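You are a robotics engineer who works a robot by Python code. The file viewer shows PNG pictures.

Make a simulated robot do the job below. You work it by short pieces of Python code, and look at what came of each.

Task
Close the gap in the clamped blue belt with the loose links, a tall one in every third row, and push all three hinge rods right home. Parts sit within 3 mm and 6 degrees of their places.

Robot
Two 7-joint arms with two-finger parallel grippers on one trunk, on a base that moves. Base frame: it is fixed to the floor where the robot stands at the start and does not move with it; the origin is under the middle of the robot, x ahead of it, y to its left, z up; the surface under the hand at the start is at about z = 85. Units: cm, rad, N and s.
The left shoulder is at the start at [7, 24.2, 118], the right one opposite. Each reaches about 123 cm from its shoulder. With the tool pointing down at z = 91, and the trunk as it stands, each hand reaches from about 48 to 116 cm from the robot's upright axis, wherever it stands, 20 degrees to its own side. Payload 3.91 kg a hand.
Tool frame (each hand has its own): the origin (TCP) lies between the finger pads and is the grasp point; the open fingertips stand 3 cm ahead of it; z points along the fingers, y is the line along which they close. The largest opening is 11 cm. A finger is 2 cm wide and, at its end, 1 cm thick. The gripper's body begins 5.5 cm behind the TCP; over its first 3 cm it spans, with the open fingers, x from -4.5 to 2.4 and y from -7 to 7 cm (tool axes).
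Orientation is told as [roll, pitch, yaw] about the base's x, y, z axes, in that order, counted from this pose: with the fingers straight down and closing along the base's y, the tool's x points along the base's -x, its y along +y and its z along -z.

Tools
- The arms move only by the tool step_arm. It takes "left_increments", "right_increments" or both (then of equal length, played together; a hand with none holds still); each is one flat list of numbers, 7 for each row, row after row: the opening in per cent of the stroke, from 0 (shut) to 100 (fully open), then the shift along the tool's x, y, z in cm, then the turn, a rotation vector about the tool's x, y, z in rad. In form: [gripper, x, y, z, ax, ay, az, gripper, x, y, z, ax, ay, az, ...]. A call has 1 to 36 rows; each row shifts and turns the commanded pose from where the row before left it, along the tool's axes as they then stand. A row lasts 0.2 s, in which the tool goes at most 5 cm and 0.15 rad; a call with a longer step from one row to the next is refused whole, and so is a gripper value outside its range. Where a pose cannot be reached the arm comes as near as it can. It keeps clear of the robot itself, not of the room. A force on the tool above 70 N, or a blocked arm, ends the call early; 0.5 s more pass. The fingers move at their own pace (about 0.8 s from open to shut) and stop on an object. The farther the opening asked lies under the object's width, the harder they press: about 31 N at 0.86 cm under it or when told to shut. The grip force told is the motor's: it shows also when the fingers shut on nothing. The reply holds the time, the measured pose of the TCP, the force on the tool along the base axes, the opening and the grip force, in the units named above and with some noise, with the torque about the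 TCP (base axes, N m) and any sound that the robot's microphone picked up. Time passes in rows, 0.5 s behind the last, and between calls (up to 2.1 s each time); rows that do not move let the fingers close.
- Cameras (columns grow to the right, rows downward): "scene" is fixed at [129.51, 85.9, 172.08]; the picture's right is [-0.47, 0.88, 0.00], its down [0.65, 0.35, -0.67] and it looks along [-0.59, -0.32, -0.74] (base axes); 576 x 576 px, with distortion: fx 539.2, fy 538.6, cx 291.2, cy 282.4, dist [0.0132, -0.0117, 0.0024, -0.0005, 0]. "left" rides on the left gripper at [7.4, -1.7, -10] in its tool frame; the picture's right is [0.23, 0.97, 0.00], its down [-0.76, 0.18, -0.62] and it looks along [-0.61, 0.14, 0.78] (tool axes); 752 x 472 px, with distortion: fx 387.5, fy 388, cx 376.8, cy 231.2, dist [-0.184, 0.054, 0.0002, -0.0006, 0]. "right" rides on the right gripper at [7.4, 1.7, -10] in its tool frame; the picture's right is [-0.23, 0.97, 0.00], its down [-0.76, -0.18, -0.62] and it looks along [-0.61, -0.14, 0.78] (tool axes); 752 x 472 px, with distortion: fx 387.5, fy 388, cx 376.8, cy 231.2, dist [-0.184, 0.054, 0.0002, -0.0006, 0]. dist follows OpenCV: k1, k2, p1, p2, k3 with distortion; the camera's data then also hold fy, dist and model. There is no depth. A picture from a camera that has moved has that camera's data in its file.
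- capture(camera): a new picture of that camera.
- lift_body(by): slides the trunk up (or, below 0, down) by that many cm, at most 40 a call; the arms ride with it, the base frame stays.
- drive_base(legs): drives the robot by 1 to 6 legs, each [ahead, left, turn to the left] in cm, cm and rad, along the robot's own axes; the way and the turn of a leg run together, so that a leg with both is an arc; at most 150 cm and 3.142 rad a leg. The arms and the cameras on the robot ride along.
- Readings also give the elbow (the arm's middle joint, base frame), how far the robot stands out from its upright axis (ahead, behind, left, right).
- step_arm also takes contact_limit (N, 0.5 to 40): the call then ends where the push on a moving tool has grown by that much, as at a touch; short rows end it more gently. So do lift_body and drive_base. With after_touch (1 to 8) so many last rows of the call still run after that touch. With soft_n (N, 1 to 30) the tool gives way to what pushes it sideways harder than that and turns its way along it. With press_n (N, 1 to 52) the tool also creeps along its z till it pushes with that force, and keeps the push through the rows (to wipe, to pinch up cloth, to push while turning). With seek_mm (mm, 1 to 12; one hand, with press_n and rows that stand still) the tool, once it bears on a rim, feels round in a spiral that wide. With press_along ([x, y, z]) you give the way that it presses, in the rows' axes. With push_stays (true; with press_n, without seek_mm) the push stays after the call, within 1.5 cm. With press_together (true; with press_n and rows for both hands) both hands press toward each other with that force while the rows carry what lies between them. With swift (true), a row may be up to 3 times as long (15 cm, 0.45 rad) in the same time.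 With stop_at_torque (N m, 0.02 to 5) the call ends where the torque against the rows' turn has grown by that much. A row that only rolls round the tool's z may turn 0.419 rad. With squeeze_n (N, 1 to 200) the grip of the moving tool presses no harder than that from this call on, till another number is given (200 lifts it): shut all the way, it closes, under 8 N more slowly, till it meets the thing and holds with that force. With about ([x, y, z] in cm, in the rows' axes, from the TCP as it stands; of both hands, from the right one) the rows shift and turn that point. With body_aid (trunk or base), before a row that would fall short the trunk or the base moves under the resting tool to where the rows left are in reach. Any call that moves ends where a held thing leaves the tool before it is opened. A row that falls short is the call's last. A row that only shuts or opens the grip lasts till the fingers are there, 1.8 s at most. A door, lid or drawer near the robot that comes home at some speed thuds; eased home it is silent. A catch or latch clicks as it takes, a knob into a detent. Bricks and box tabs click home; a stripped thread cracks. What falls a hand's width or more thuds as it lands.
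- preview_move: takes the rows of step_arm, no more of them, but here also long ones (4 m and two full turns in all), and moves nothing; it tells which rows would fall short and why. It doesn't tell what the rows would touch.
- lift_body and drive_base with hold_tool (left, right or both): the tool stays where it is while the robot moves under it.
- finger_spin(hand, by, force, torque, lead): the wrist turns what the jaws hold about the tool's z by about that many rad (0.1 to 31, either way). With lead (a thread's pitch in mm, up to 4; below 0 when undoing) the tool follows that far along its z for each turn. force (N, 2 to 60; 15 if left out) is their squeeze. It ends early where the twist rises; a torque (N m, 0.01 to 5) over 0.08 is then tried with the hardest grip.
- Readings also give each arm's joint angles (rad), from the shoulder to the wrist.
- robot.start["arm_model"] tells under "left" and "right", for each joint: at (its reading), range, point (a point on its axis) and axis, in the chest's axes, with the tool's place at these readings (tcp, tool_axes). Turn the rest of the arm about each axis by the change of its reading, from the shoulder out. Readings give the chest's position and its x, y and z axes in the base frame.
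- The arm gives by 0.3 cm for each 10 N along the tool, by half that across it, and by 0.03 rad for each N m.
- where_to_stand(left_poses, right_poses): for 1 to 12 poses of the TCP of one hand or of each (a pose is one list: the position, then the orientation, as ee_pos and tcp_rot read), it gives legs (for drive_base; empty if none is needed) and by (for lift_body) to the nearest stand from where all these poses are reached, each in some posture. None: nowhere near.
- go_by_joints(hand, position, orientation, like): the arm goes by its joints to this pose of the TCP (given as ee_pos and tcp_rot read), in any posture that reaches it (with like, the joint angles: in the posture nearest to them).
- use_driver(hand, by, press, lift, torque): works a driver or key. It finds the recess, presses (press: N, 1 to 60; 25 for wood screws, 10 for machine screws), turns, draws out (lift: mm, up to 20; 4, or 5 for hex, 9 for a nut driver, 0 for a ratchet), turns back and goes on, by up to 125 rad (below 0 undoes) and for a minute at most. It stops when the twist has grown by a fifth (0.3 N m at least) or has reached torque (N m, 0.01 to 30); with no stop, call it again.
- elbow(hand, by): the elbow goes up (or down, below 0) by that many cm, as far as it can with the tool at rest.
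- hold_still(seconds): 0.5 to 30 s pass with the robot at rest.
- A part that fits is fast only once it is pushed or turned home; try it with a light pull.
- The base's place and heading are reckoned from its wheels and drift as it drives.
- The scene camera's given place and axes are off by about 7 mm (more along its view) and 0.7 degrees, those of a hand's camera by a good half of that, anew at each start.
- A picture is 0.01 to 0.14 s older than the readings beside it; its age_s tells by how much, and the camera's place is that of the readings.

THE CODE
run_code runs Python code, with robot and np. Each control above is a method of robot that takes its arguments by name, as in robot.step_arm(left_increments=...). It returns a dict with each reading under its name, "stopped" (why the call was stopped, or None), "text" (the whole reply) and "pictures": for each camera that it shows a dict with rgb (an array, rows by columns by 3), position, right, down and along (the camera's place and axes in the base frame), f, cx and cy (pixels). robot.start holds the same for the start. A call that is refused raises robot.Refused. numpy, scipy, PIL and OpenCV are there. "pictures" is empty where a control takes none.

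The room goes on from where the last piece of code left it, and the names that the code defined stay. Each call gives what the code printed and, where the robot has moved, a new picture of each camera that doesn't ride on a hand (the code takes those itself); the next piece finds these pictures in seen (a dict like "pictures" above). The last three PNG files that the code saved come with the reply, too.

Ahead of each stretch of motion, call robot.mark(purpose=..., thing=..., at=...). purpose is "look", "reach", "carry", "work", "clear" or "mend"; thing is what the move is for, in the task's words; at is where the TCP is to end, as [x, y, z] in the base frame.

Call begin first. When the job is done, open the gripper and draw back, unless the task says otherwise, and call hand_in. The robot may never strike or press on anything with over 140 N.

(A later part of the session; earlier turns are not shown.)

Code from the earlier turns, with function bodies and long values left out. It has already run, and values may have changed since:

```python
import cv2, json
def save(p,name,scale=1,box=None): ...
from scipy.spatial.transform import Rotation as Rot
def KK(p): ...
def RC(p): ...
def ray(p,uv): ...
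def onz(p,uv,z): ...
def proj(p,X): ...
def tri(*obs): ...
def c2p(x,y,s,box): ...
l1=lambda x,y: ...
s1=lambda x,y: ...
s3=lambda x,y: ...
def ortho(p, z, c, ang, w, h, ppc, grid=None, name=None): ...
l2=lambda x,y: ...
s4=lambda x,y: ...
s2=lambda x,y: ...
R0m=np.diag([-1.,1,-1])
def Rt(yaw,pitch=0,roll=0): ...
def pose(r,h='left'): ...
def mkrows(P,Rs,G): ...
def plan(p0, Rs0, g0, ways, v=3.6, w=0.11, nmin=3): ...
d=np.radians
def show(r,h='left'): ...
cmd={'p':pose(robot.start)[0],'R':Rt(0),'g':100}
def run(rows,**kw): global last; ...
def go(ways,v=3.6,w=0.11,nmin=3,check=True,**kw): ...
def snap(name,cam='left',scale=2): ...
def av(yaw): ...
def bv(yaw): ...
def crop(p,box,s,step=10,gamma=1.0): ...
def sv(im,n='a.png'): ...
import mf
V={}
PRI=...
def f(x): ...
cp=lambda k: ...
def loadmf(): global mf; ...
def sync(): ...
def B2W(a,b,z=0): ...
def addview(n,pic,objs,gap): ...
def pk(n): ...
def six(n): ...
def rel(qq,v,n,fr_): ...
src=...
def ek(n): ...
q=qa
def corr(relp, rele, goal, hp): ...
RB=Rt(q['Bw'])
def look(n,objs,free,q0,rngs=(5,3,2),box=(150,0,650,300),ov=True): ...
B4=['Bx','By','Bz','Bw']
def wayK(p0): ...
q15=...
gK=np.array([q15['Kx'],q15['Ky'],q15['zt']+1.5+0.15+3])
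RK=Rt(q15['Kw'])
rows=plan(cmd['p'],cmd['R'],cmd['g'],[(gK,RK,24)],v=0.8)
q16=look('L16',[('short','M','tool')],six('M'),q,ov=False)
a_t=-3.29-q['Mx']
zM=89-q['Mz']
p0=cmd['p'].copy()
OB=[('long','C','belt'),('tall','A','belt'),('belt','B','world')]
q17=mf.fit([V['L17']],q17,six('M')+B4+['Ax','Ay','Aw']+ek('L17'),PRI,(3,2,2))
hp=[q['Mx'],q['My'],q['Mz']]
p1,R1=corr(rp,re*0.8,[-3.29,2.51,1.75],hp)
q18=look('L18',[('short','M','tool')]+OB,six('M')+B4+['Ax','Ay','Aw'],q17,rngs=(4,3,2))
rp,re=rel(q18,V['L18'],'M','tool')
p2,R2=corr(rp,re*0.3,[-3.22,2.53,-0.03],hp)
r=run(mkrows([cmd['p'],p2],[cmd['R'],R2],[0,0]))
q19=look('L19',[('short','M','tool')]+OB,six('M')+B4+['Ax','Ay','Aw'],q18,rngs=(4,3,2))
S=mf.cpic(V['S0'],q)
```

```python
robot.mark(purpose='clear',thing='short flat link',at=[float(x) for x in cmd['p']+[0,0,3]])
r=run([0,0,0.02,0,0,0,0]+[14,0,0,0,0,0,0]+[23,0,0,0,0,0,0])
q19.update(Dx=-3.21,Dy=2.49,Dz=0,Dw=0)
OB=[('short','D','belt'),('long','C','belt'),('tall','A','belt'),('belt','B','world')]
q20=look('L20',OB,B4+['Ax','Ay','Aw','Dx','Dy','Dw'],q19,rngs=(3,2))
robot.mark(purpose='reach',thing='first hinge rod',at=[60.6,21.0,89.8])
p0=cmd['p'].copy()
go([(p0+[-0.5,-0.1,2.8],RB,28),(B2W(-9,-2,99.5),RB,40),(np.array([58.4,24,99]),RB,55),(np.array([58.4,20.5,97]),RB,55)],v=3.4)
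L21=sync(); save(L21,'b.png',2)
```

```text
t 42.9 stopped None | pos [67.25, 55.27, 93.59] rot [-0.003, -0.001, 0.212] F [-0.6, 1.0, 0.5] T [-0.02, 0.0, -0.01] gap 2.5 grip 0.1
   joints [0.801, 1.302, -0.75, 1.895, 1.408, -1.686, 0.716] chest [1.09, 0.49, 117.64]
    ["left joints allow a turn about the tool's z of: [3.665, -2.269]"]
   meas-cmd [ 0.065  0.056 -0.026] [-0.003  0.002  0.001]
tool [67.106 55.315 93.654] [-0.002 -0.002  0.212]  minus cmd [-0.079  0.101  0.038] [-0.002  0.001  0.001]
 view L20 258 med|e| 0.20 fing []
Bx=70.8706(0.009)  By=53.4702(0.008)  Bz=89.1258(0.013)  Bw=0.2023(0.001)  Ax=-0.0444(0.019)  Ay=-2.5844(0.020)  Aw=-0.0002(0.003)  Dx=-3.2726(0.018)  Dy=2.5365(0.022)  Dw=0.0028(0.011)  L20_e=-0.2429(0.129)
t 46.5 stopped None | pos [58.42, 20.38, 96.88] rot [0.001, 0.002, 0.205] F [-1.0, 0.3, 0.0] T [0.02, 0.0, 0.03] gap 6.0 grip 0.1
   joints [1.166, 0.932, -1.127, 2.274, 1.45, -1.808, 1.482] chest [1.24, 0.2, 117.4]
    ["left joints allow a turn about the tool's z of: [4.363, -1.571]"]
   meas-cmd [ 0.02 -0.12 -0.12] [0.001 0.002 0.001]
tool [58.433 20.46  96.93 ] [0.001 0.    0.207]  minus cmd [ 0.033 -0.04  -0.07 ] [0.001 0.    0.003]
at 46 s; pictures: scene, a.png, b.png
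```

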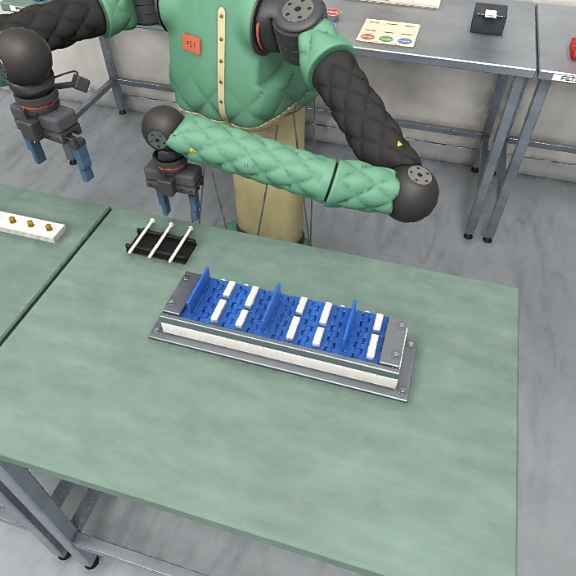

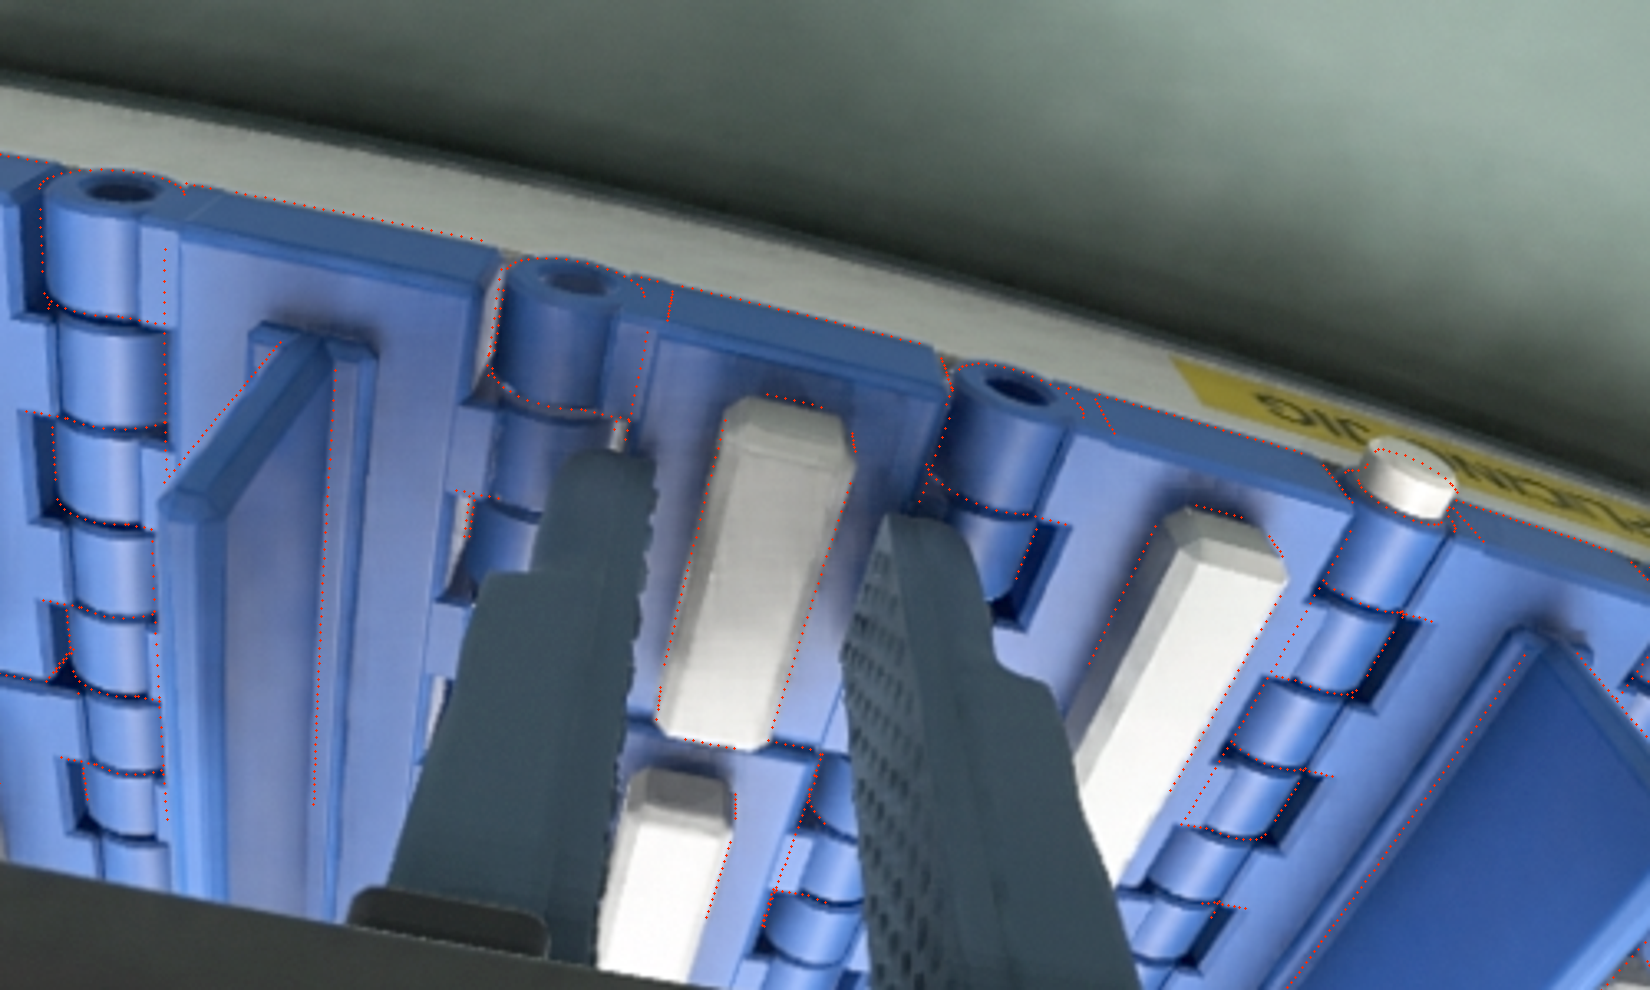

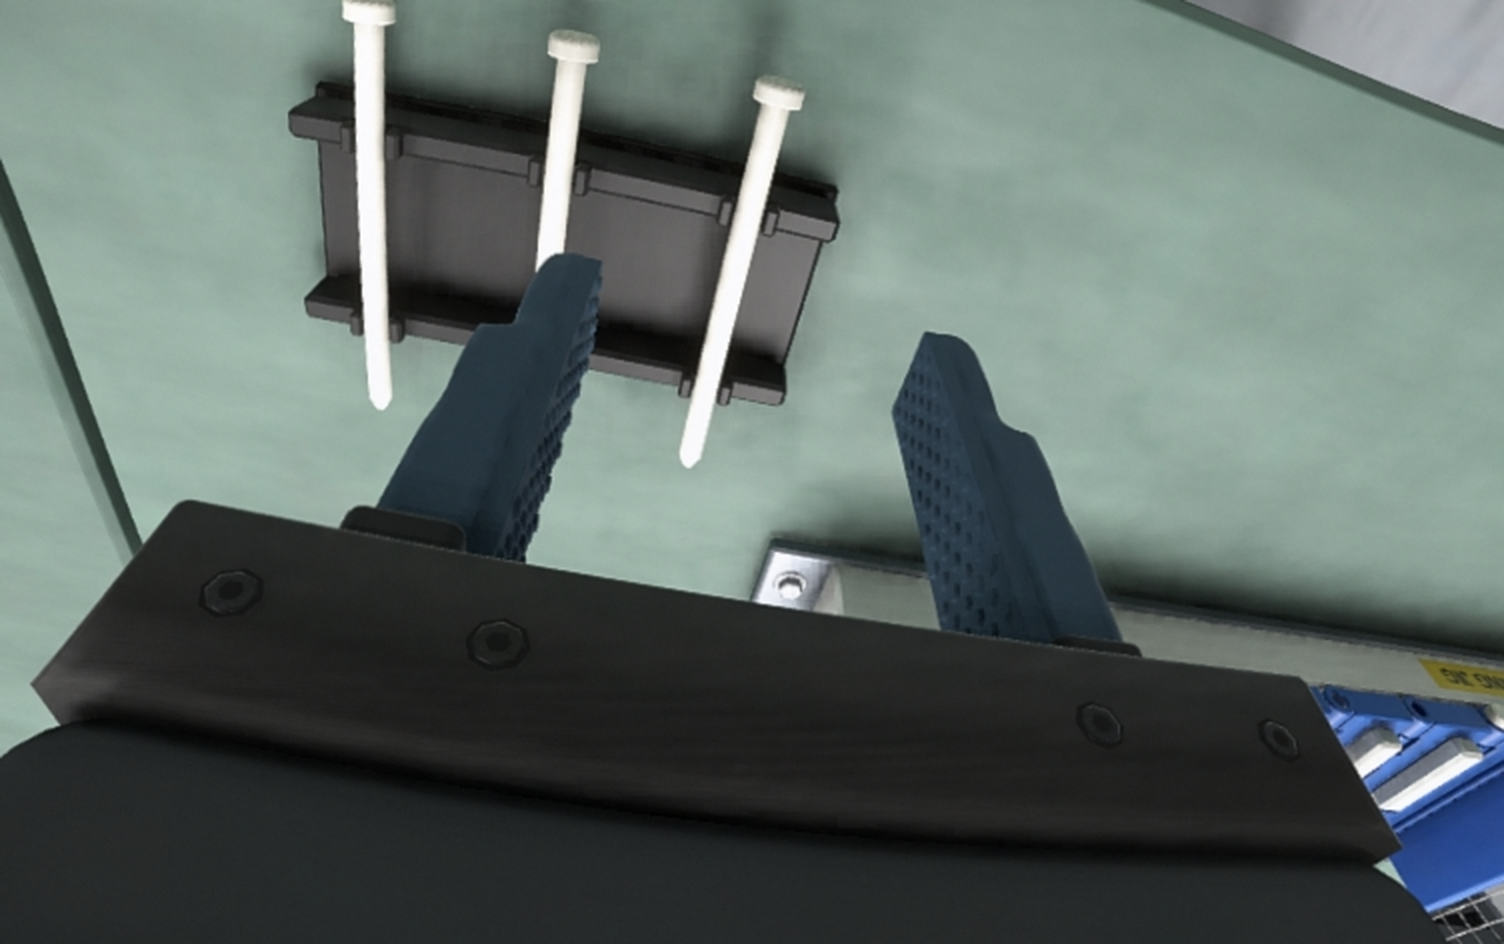

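```python
sv(np.hstack([crop(L21,(330,25,430,135),8),crop(L21,(310,150,410,260),8)]))
q.update({k:q20[k] for k in ['Dx','Dy','Dz','Dw']})
addview('L21',L21,[('rod','U','world'),('rod','W','world'),('rod','X','world')],6.05)
C21=mf.cpic(V['L21'],q); S=mf.cpic(V['S0'],q)
hd=[((389.5,46.5),(908,218)),((287,23),(678,175)),((184.5,4),(448,125))]; tp=[((344,233),(652,630)),None,((189.5,204),(168,522))]
for a,b in hd: print('head',tri((C21,a),(S,s2(*b))))
for x in tp:
    if x: print('tip',tri((C21,x[0]),(S,s2(*x[1]))))
```

```text
head (array([55.386, 19.708, 87.287]), [0.03, 0.03])
head (array([56.379, 14.82 , 87.183]), [0.06, 0.06])
head (array([57.359,  9.925, 87.268]), [0.05, 0.05])
tip (array([67.036, 22.153, 87.25 ]), [0.06, 0.06])
tip (array([68.968, 12.324, 87.289]), [0.13, 0.13])
at 46 s; pictures: a.png
```

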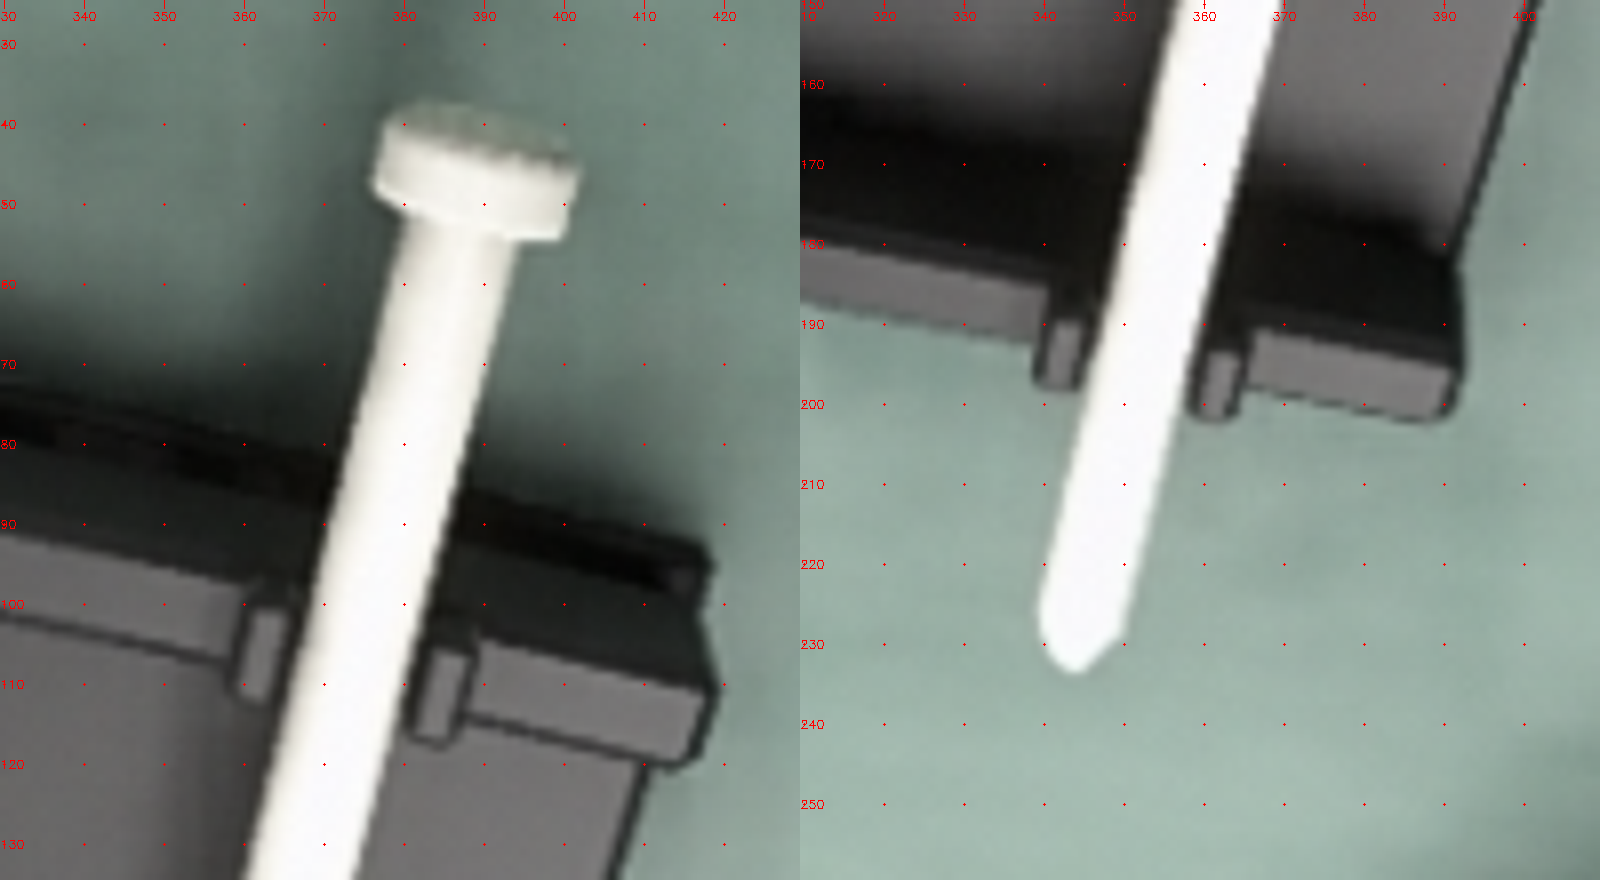

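```python
src=src.replace("            for s in (-1,1):\n                front=","            for s in ((-1,1) if m!=4 else ()):\n                front=")
loadmf()
q.update(rl=11.0,rr=0.32)
for n,h in zip('UWX',[(55.386,19.708),(56.379,14.82),(57.359,9.925)]):
    q.update({n+'x':h[0]+0.2,n+'y':h[1]+0.04,n+'z':87.3,n+'w':0.205}); PRI[n+'z']=(87.3,0.02)
PRI.update(rr=(0.32,0.05),hh=(0.2,0.1),hr=(0.56,0.1))
q21=mf.fit([V['L21']],q,[n+c for n in 'UWX' for c in 'xyzw']+['rr','hh','hr']+ek('L21'),PRI,(4,3,2))
mf.overlay(V['L21'],q21,(130,0,450,250),4.5,'a.png')
U0=np.array([q21['Ux'],q21['Uy'],87.3]); 
for nm,u,z in [('near rib front',(363,100),87.4),('near rib back',(361,112),87.4),('far rib front',(342,189),87.4),('far rib back',(341,198),87.4),('tip',(343.6,233.5),87.35),('cone start',(344.8,227),87.3)]:
    X=onz(C21,u,z)-U0; print(nm,X@av(q21['Uw']),X@bv(q21['Uw']))
```

```text
view L21 207 med|e| 0.08 fing []
Ux=55.6222(0.026)  Uy=19.7030(0.013)  Uz=87.3003(0.020)  Uw=0.2015(0.002)  Wx=56.6181(0.028)  Wy=14.8078(0.016)  Wz=87.2999(0.020)  Ww=0.2009(0.006)  Xx=57.6250(0.027)  Xy=9.9164(0.015)  Xz=87.2999(0.020)  Xw=0.2011(0.002)  rr=0.3454(0.015)  hh=0.1294(0.019)  hr=0.5860(0.019)  L21_e=0.0238(0.270)
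near rib front 2.705018171886002 -0.6340464825827672
near rib back 3.3691228734160887 -0.5944850520685329
far rib front 8.306748378222098 -0.6790718953475692
far rib back 8.952785203475147 -0.621226291699934
tip 11.670273841589632 0.039275494145590915
cone start 11.16449456916928 0.020704352243066396
at 46 s; pictures: a.png
```

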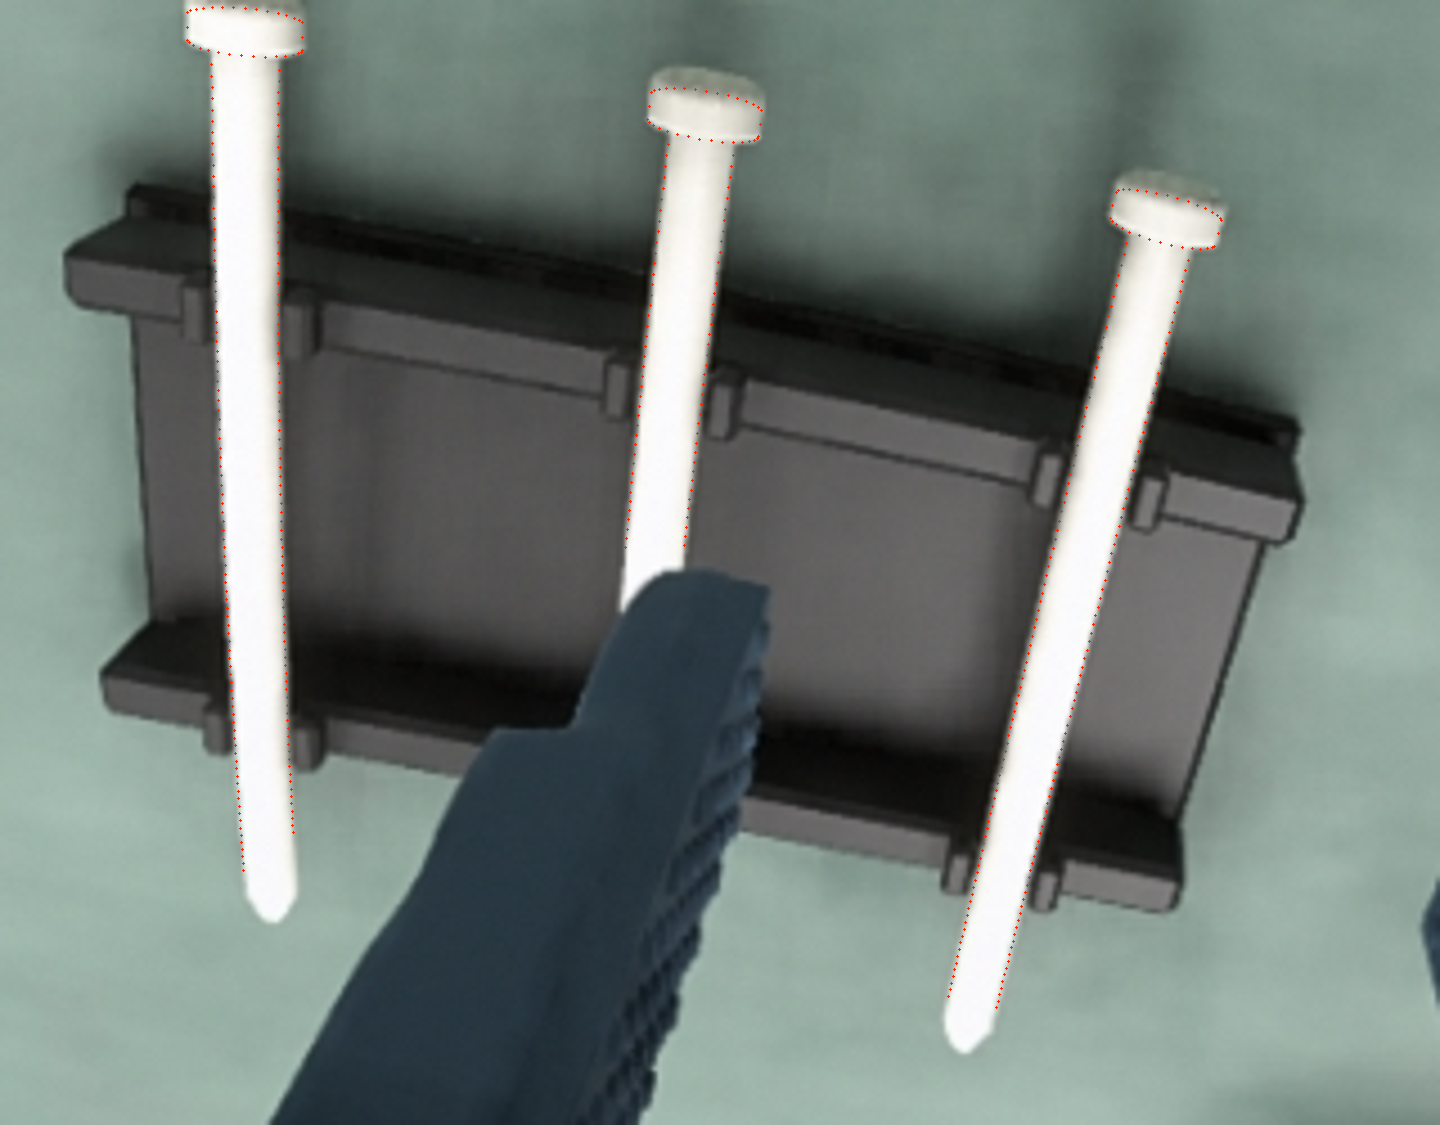

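```python
TILT=d(-15); GA=4.85; GZ=2.2
def rodgrip(qq,n):
    R=Rt(qq[n+'w'],TILT); g=np.array([qq[n+'x'],qq[n+'y'],qq[n+'z']])+GA*av(qq[n+'w'])
    return g-GZ*R[:,2],R
pg,Rg=rodgrip(q21,'U'); print(pg)
RBt=Rt(q['Bw'],TILT)
def entry(b,tipa,z=89.75): return B2W(tipa-(11.6-GA),b,z)-GZ*RBt[:,2]
chain=[(pg,Rg),(pg+[0,0,2.5],Rg),(entry(-5.08,-7.5),RBt),(entry(-5.08,-0.5),RBt),(B2W(-15,-5.08,92.3),RB),(B2W(-7,-5.08,92.3),RB)]
for n,b in (('W',5.08),('X',0)):
    a_,b_=rodgrip(q21,n); chain+=[(a_+[0,0,6],b_),(a_,b_),(a_+[0,0,2.5],b_),(entry(b,-7.5),RBt),(entry(b,-0.5),RBt),(B2W(-15,b,92.3),RB),(B2W(-7,b,92.3),RB)]
print(robot.preview_move(left_increments=mkrows([cmd['p']]+[c[0] for c in chain],[cmd['R']]+[c[1] for c in chain],[30]*(len(chain)+1)))['text'])
robot.mark(purpose='reach',thing='first hinge rod',at=[float(x) for x in pg])
go([(pg+[-0.15,-0.03,2.5],Rt(q21['Uw'],TILT*0.95),32),(pg,Rg,27)],v=1.8,w=0.07)
L22=sync(); save(L22,'b.png',2)
```

```text
[59.816 20.56  89.425]
every row is in reach
t 48.3 stopped None | pos [59.77, 20.51, 89.52] rot [-0.002, -0.262, 0.201] F [0.6, 0.3, -0.1] T [-0.02, -0.01, 0.0] gap 3.08 grip 0.2
   joints [1.082, 0.953, -1.232, 2.33, 1.049, -1.686, 1.477] chest [1.21, 0.18, 117.41]
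    ["left joints allow a turn about the tool's z of: [4.538, -1.745]"]
   meas-cmd [-0.046 -0.05   0.095] [-0.002 -0.001 -0.001]
tool [59.845 20.508 89.632] [-0.002 -0.263  0.201]  minus cmd [ 0.028 -0.052  0.206] [-0.001 -0.002 -0.001]
at 48 s; pictures: scene, b.png
```

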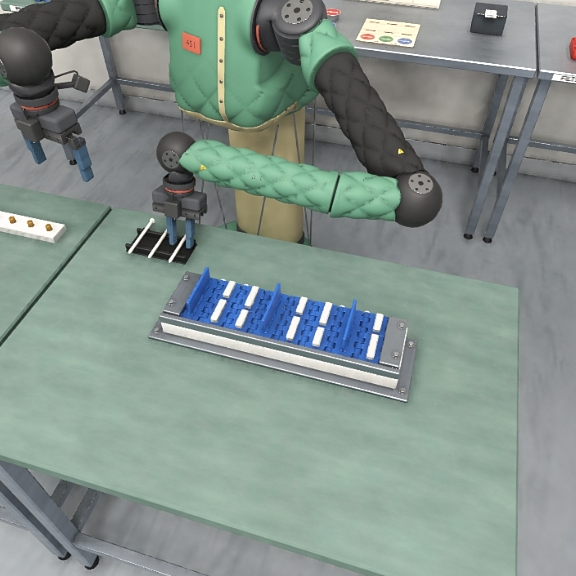

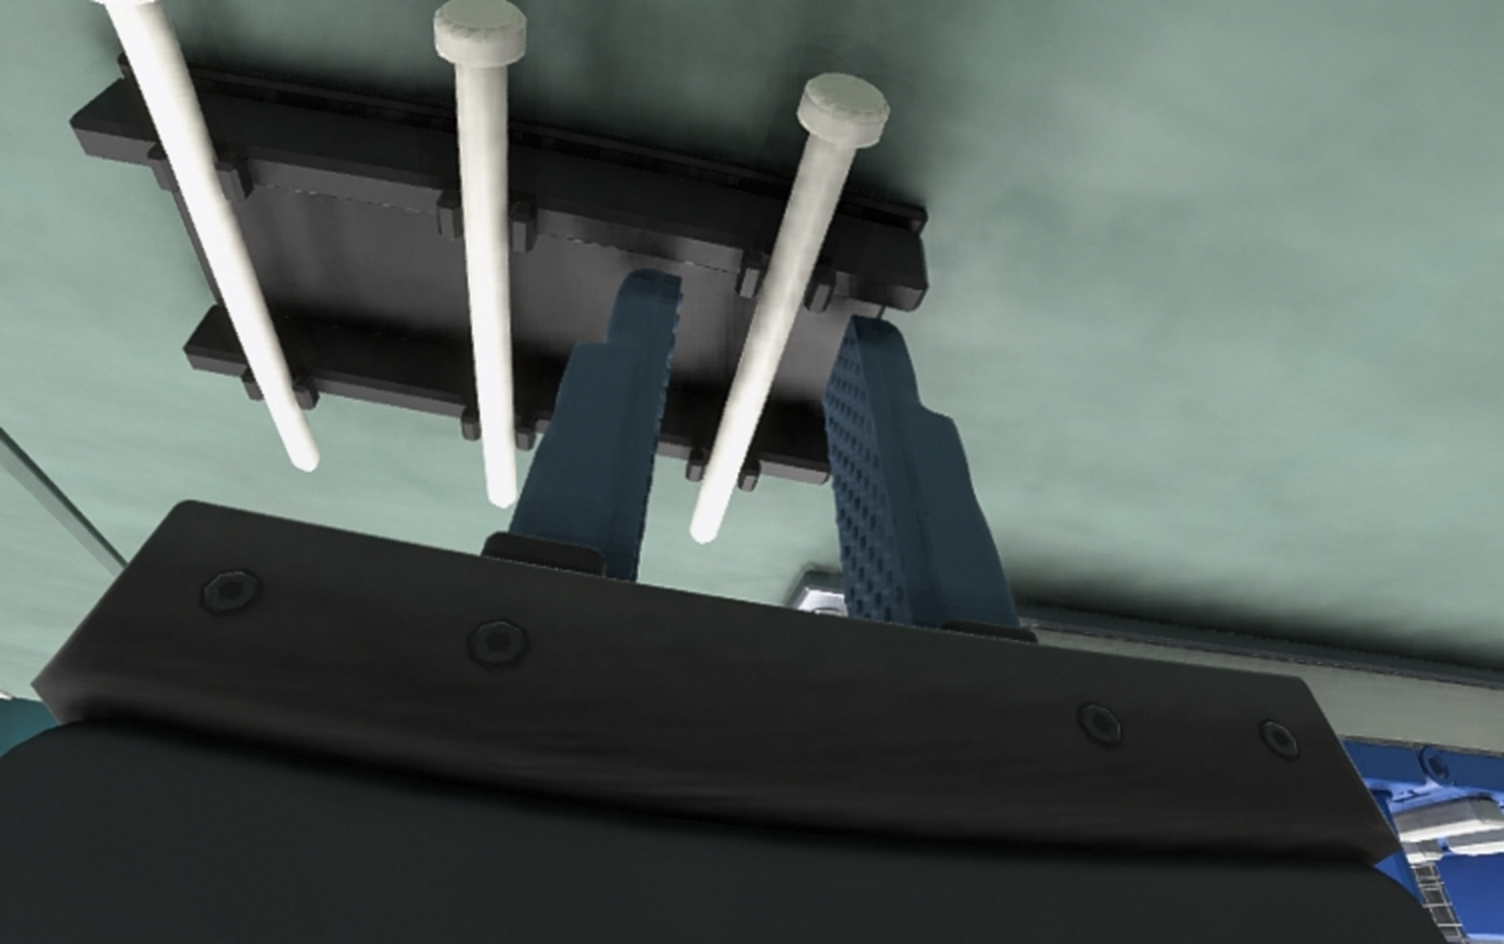

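```python
addview('L22',L22,[('rod','U','world'),('rod','W','world'),('rod','X','world')],3.0)
q21.update(hh=0.2); PRI['hh']=(0.2,0.01)
RK_=[n+c for n in 'UWX' for c in 'xyzw']
def spacing(qq):
    P=[np.array([qq[n+'x'],qq[n+'y'],0]) for n in 'UWX']; b=bv(qq['Uw'])
    return [((P[0]-P[1])@b-5)/0.01,((P[1]-P[2])@b-5)/0.01,(qq['Uz']-qq['Wz'])/0.005,(qq['Uz']-qq['Xz'])/0.005]
for n in 'UWX': PRI[n+'z']=(87.33,0.1)
ks=pk('L21')+pk('L22')
for k in ks:
    if k[-1] in 'xyz': PRI[k]=(0,0.07)
q22=mf.fit([V['L21'],V['L22']],q21,RK_+['rr','hr','hh']+ks+ek('L21')+ek('L22'),PRI,(6,4,3,2),extra=spacing)
def intool(qq,v,n,fr_='world'):
    t,R=mf.opose(qq,v,n,fr_); tp,Rp=mf.vtool(v,qq); Ru=Rp@R0m
    return Ru.T@(t-tp),Ru.T@R[:,0]
o,ax=intool(q22,V['L22'],'U'); print(o,ax,'at fingers',o-ax*o[0]/ax[0],'pitch',np.arcsin(-ax[2]))
mf.overlay(V['L22'],q22,(30,0,480,290),3.6,'a.png')
```

```text
view L21 196 med|e| 0.08 fing []
 view L22 210 med|e| 0.11 fing []
Ux=55.6996(0.056)  Uy=19.7326(0.051)  Uz=87.3038(0.041)  Uw=0.2018(0.002)  Wx=56.7188(0.055)  Wy=14.8384(0.051)  Wz=87.3040(0.041)  Ww=0.2009(0.002)  Xx=57.6154(0.060)  Xy=9.9201(0.052)  Xz=87.3034(0.041)  Xw=0.2012(0.002)  rr=0.3491(0.008)  hr=0.5989(0.011)  hh=0.2016(0.009)  L21_x=-0.0126(0.052)  L21_y=0.0109(0.050)  L21_z=0.0222(0.044)  L21_a=0.0000(0.001)  L21_b=0.0001(0.001)  L21_c=0.0001(0.001)  L22_x=0.0126(0.052)  L22_y=-0.0108(0.050)  L22_z=0.0164(0.039)  L22_a=-0.0004(0.001)  L22_b=-0.0001(0.001)  L22_c=-0.0001(0.001)  L21_e=-0.0389(0.157)  L22_e=0.0002(0.223)
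[-4.691  0.082 -1.163] [ 0.966  0.002 -0.26 ] at fingers [ 0.     0.09  -2.428] pitch 0.2632932486265591
at 48 s; pictures: a.png
```

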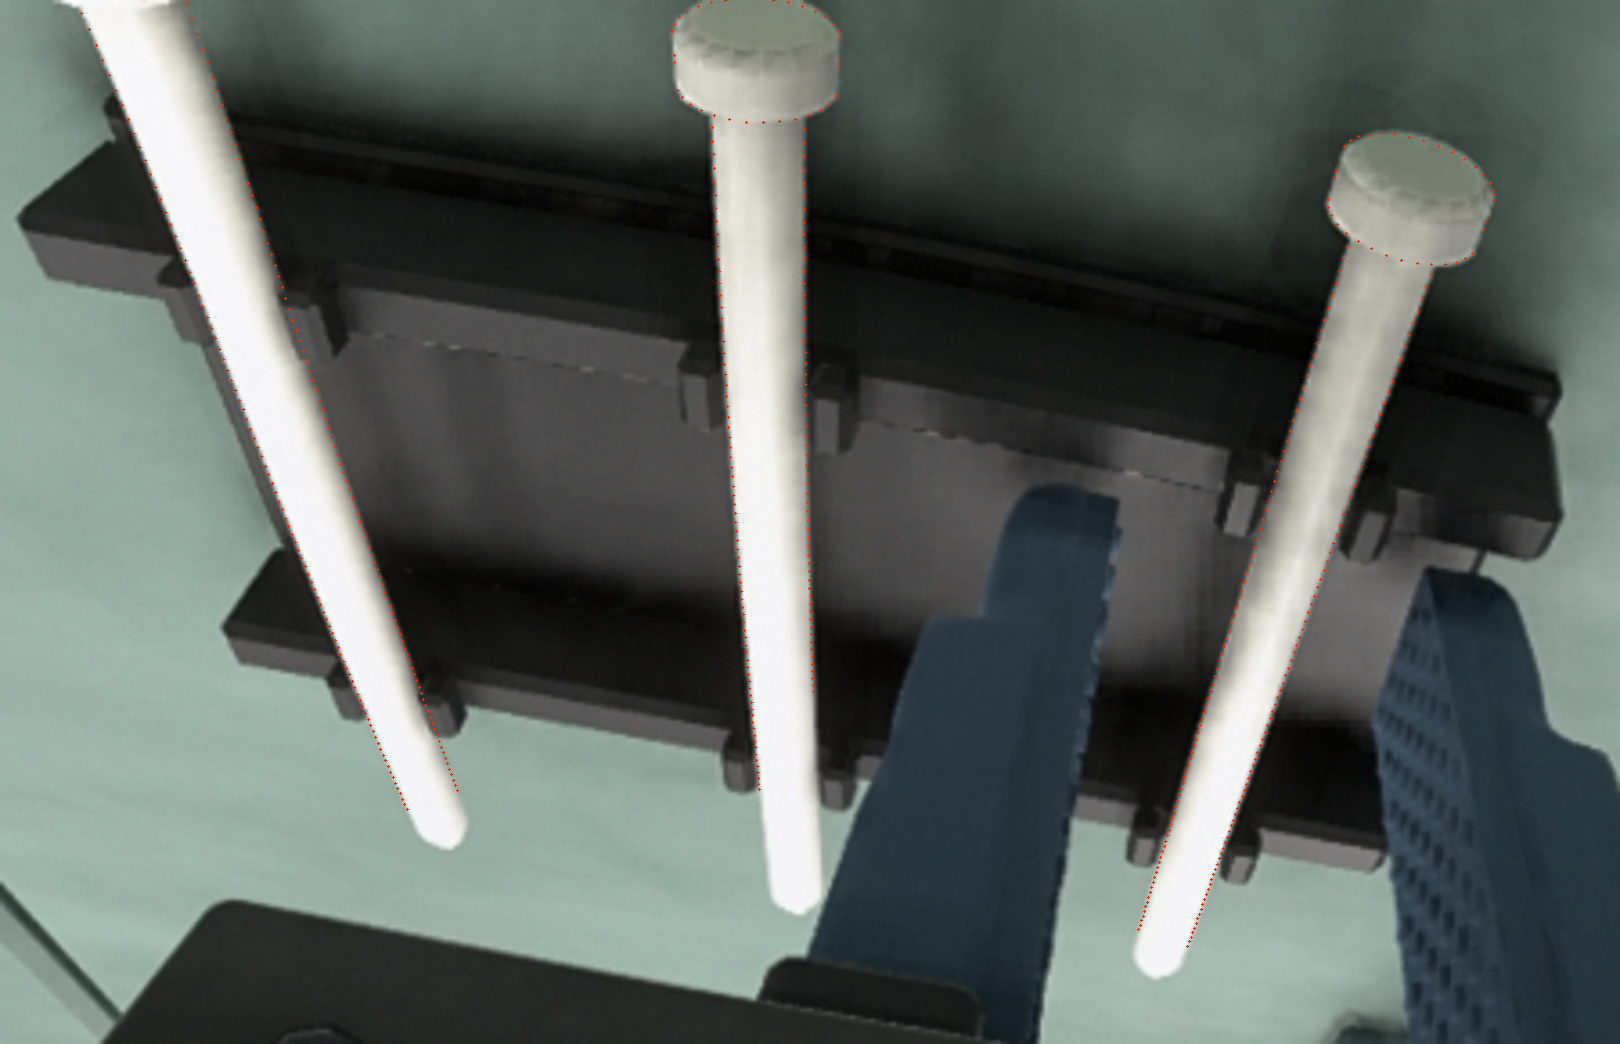

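```python
r=run([18,0,0.07,0.18,0,0,0]+[0,0,0,0,0,0,0]*2)
L23=sync(); addview('L23',L23,[('rod','N','tool'),('rod','W','world'),('rod','X','world')],0.7)
q23=dict(q22); q23.update(Nx=o[0],Ny=0,Nz=o[2]+0.18,Nr=0,Np=0.2633,Nw=0)
ks=pk('L23')
for k in ks:
    if k[-1] in 'xyz': PRI[k]=(0,0.1)
def onrack(nm,vn,z):
    def f(qq):
        t,R=mf.opose(qq,V[vn],nm,'tool'); return [(t[2]+3*R[2,0]-z)/0.005,(t[2]+8.7*R[2,0]-z)/0.005]
    return f
q23=mf.fit([V['L23']],q23,['Nx','Ny','Nz','Np','Nw']+ks+ek('L23'),PRI,(5,3,2),extra=onrack('N','L23',q22['Uz']))
o,ax=intool(q23,V['L23'],'N','tool'); print(o,ax,'at fingers',o-ax*o[0]/ax[0])
mf.overlay(V['L23'],q23,(30,0,480,290),3.6,'a.png')
```

```text
t 49.6 stopped None | pos [59.81, 20.57, 89.38] rot [-0.004, -0.262, 0.201] F [0.1, -0.5, 1.4] T [0.0, 0.0, 0.01] gap 0.54 grip 31.2
   joints [1.079, 0.955, -1.232, 2.328, 1.047, -1.682, 1.473] chest [1.18, 0.18, 117.41]
    ["left joints allow a turn about the tool's z of: [4.538, -1.745]"]
   meas-cmd [-0.067 -0.015 -0.078] [-0.003  0.001 -0.   ]
tool [59.716 20.571 89.406] [-0.004 -0.262  0.2  ]  minus cmd [-0.161 -0.014 -0.051] [-0.003  0.001 -0.002]
 view L23 176 med|e| 0.13 fing []
Nx=-4.6372(0.019)  Ny=0.0173(0.011)  Nz=-1.0062(0.029)  Np=0.2622(0.002)  Nw=-0.0021(0.007)  L23_x=0.1256(0.022)  L23_y=0.0540(0.008)  L23_z=0.0713(0.024)  L23_a=-0.0002(0.001)  L23_b=-0.0000(0.001)  L23_c=0.0004(0.001)  L23_e=-0.0290(0.088)
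[-4.637  0.017 -1.006] [ 0.966 -0.002 -0.259] at fingers [ 0.     0.007 -2.251]
at 50 s; pictures: scene, a.png
```

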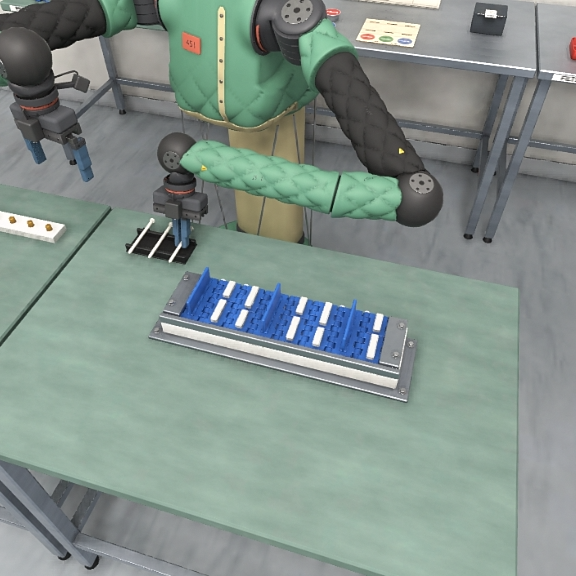

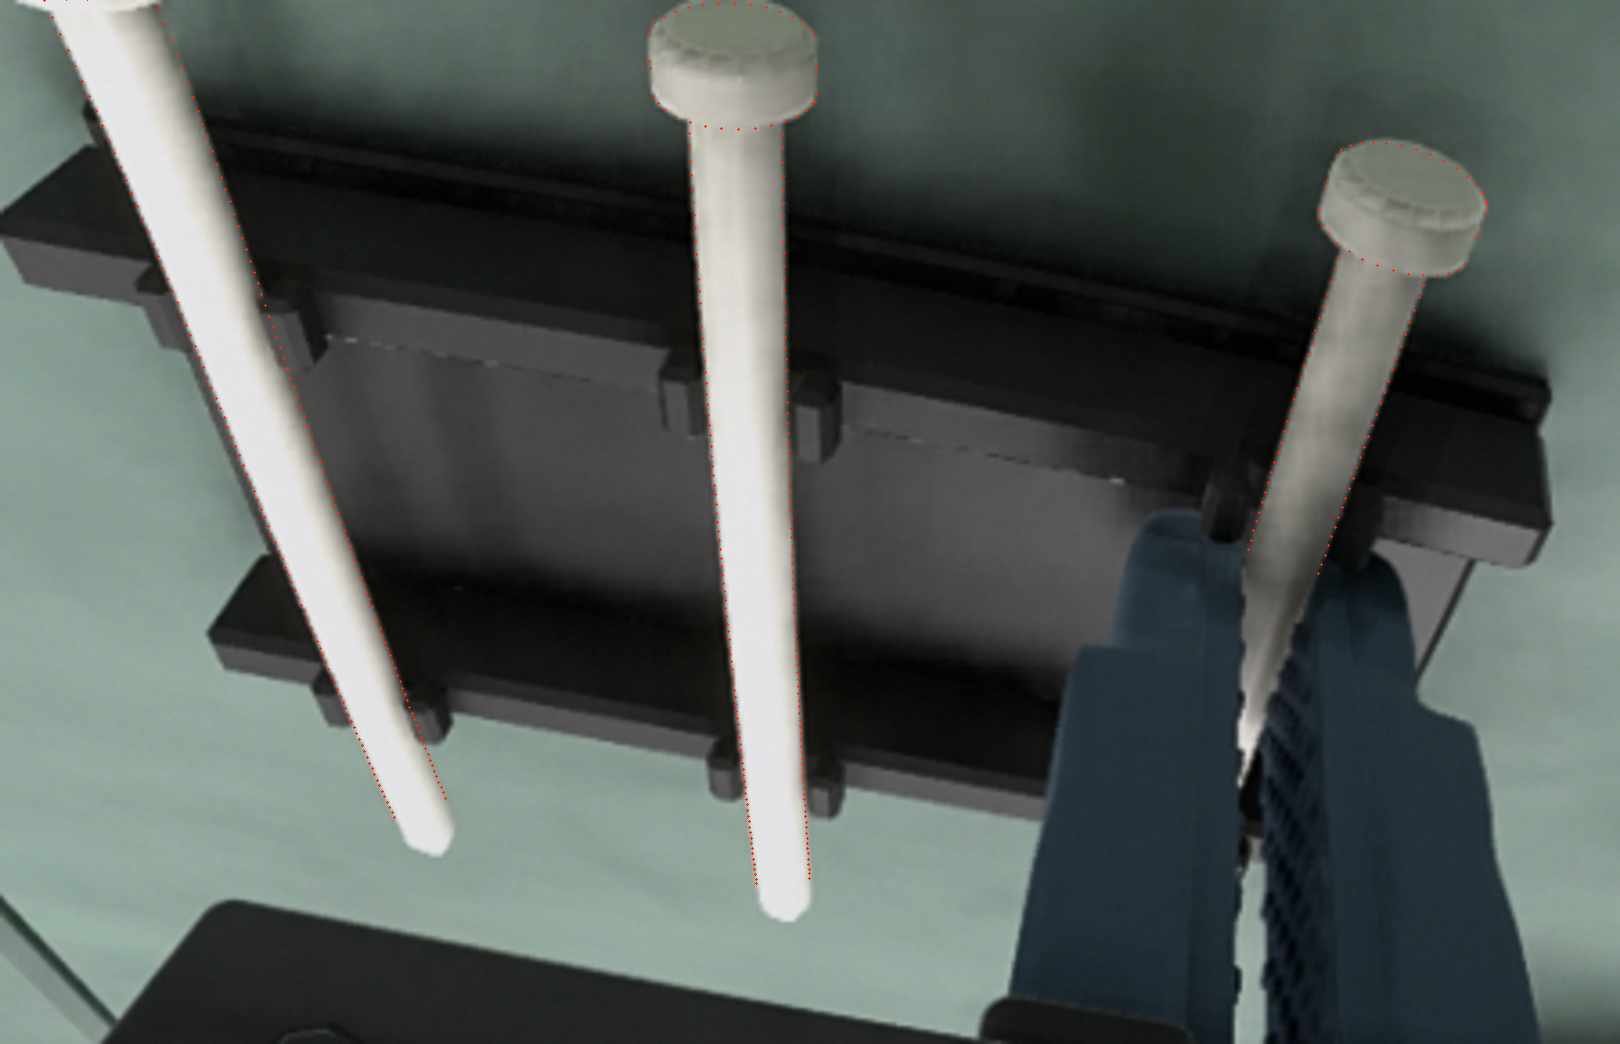

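```python
q.update(Bx=70.942,By=53.476,Bz=89.036,Bw=0.2025,rr=0.349,hr=0.6,hh=0.2)
RB=Rt(q['Bw']); RL=11.6; FACE=-5.77
NK=['Nx','Ny','Nz','Np','Nw']
q.update({k:q23[k] for k in NK+['Nr']})
def rodtool(qq,tip):
    # tool pose for the held rod lying along the belt's a axis with its tip at 'tip' (world)
    Rn=Rot.from_euler('xyz',[0,qq['Np'],qq['Nw']]).as_matrix(); Rw=Rot.from_euler('z',q['Bw']).as_matrix()
    Ru=Rw@Rn.T; o=np.array(tip)-RL*av(q['Bw'])
    return o-Ru@np.array([qq['Nx'],qq['Ny'],qq['Nz']]),Ru@R0m
def carry_rod(b,name):
    pe,Re=rodtool(q,B2W(FACE-0.5,b,q['Bz']+0.75))
    robot.mark(purpose='carry',thing=name,at=[float(x) for x in pe])
    p0=cmd['p'].copy(); A=av(q['Bw']); Bv=bv(q['Bw'])
    go([(p0+[0,0,2.2],cmd['R'],0),(0.5*(p0+pe)+[0,0,3]-0.5*A,Re,0),(pe-1.4*A-1.0*Bv+[0,0,0.4],Re,0),(pe,Re,0)],v=3.0)
    return pe,Re
pe,Re=carry_rod(-5.10,'first hinge rod')
L24=sync(); save(L24,'b.png',2)
```

```text
t 53.1 stopped None | pos [58.8, 45.84, 91.66] rot [0.005, -0.262, 0.203] F [0.1, -0.2, 0.3] T [0.0, 0.0, -0.03] gap 0.54 grip 31.1
   joints [0.995, 1.459, -1.117, 2.274, 1.211, -1.381, 1.037] chest [0.97, 0.43, 117.46]
    ["left joints allow a turn about the tool's z of: [4.014, -1.92]"]
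   meas-cmd [ 0.204  0.113 -0.3  ] [ 0.005  0.001 -0.   ]
tool [58.666 45.802 91.859] [ 0.004 -0.265  0.206]  minus cmd [ 0.07   0.075 -0.101] [ 0.005 -0.002  0.003]
at 53 s; pictures: scene, b.png
```

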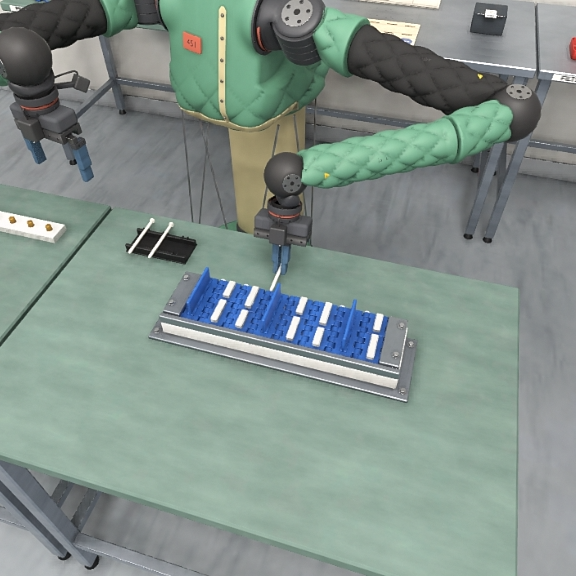

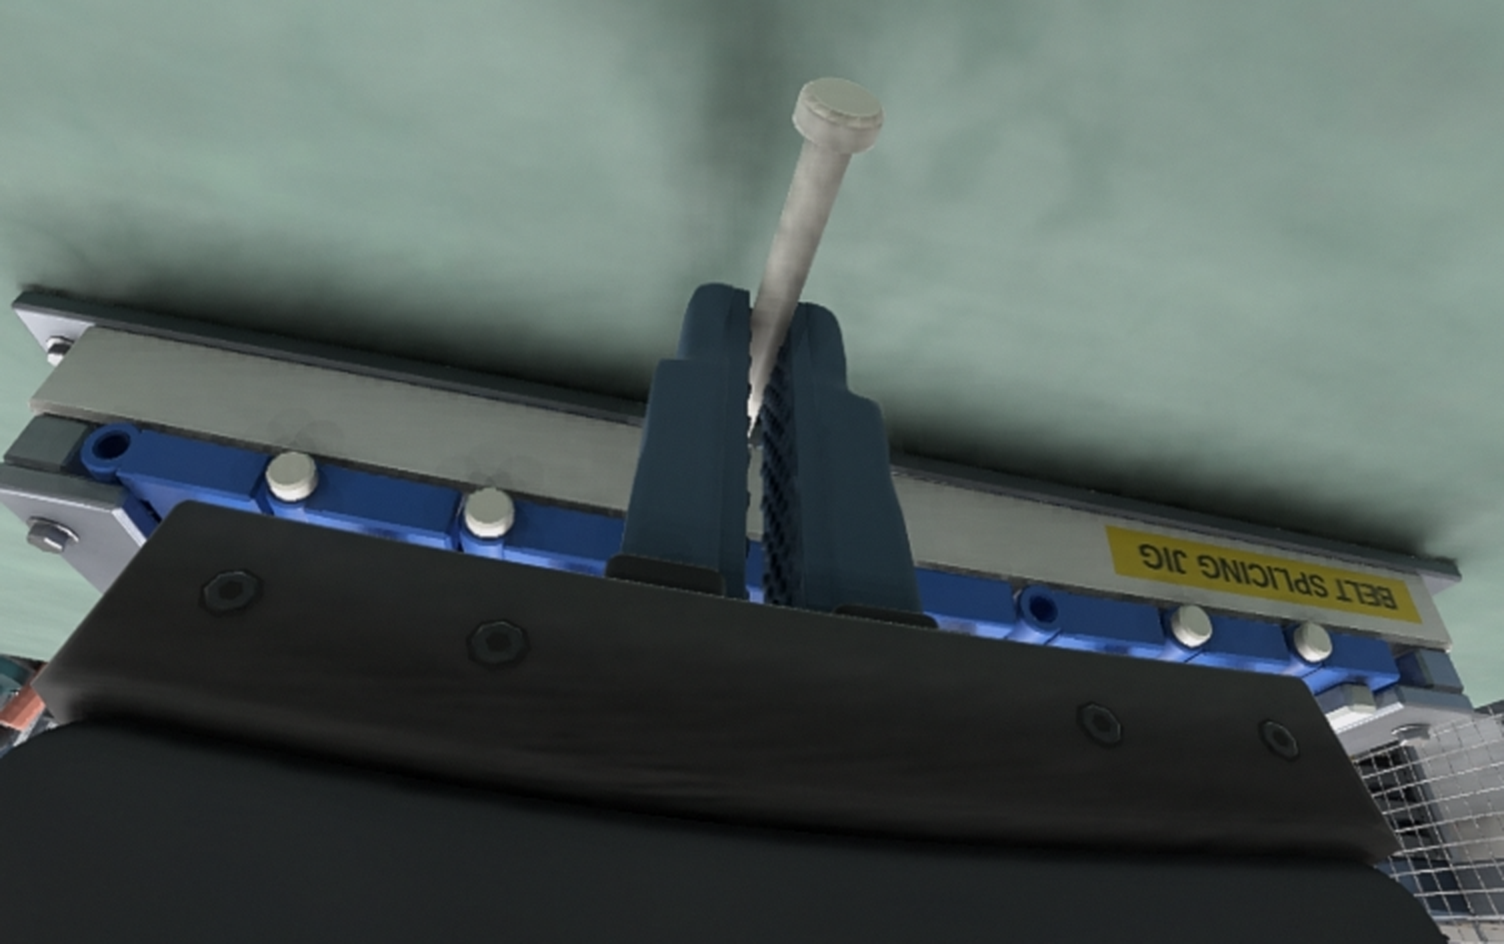

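```python
src=src.replace("P=[('box',3,(-1,0,-9),(3.55,7.3,3.7),0)]","P=[('box',3,(-1,0,-9),(3.45,6.6,3.55),0)]")
loadmf()
# first: depth of the fixed heads, from the views above
qh=dict(q); qh.update({k:q20[k] for k in B4})
def holes(v,qq,im,box,s,bs=(-20.32,-5.08,0,5.08),rad=0.42):
    o_,Rc=mf.campose(v,qq); tb,Rb=mf.opose(qq,v,'B','world')
    for b in bs:
        th=np.linspace(0,2*np.pi,24,endpoint=False); X=np.stack([FACE+0*th,b+rad*np.cos(th),0.75+rad*np.sin(th)],1)@Rb.T+tb
        for u in mf.pj(v['pic'],o_,Rc,X): cv2.circle(im,(int((u[0]-box[0]+0.5)*s),int((u[1]-box[1]+0.5)*s)),1,(0,255,0),-1)
    return im
def rodrel(qq,v,n='N',fr_='tool'):
    t,R=mf.opose(qq,v,n,fr_); tb,Rb=mf.opose(qq,v,'B','world')
    ax=Rb.T@R[:,0]; h=Rb.T@(t-tb); return h+RL*ax,ax,h
addview('L24',L24,[('rod','N','tool')]+OB,0.7)
ks=pk('L24')
for k in ks:
    if k[-1] in 'xyz': PRI[k]=(0,0.1)
PRI['hg']=(0.04,0.04)
q24=mf.fit([V['L24']],q,ks+ek('L24')+['hg'],PRI,(4,3,2))
print(rodrel(q24,V['L24']))
b1=(0,180,330,310); b2=(420,240,750,370)
sv(np.vstack([holes(V['L24'],q24,mf.overlay(V['L24'],q24,b,5.5,gamma=0.7),b,5.5) for b in (b1,b2)]))
mf.overlay(V['L24'],q24,(340,20,470,220),5,'b.png')
```

```text
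view L24 124 med|e| 0.14 fing []
L24_x=-0.0663(0.046)  L24_y=0.0264(0.034)  L24_z=-0.0230(0.033)  L24_a=-0.0000(0.001)  L24_b=0.0001(0.001)  L24_c=0.0003(0.001)  L24_e=0.0634(0.216)  hg=0.0503(0.034)
(array([-6.24 , -4.972,  0.648]), array([1.   , 0.003, 0.003]), array([-17.839,  -5.005,   0.614]))
at 53 s; pictures: a.png, b.png
```

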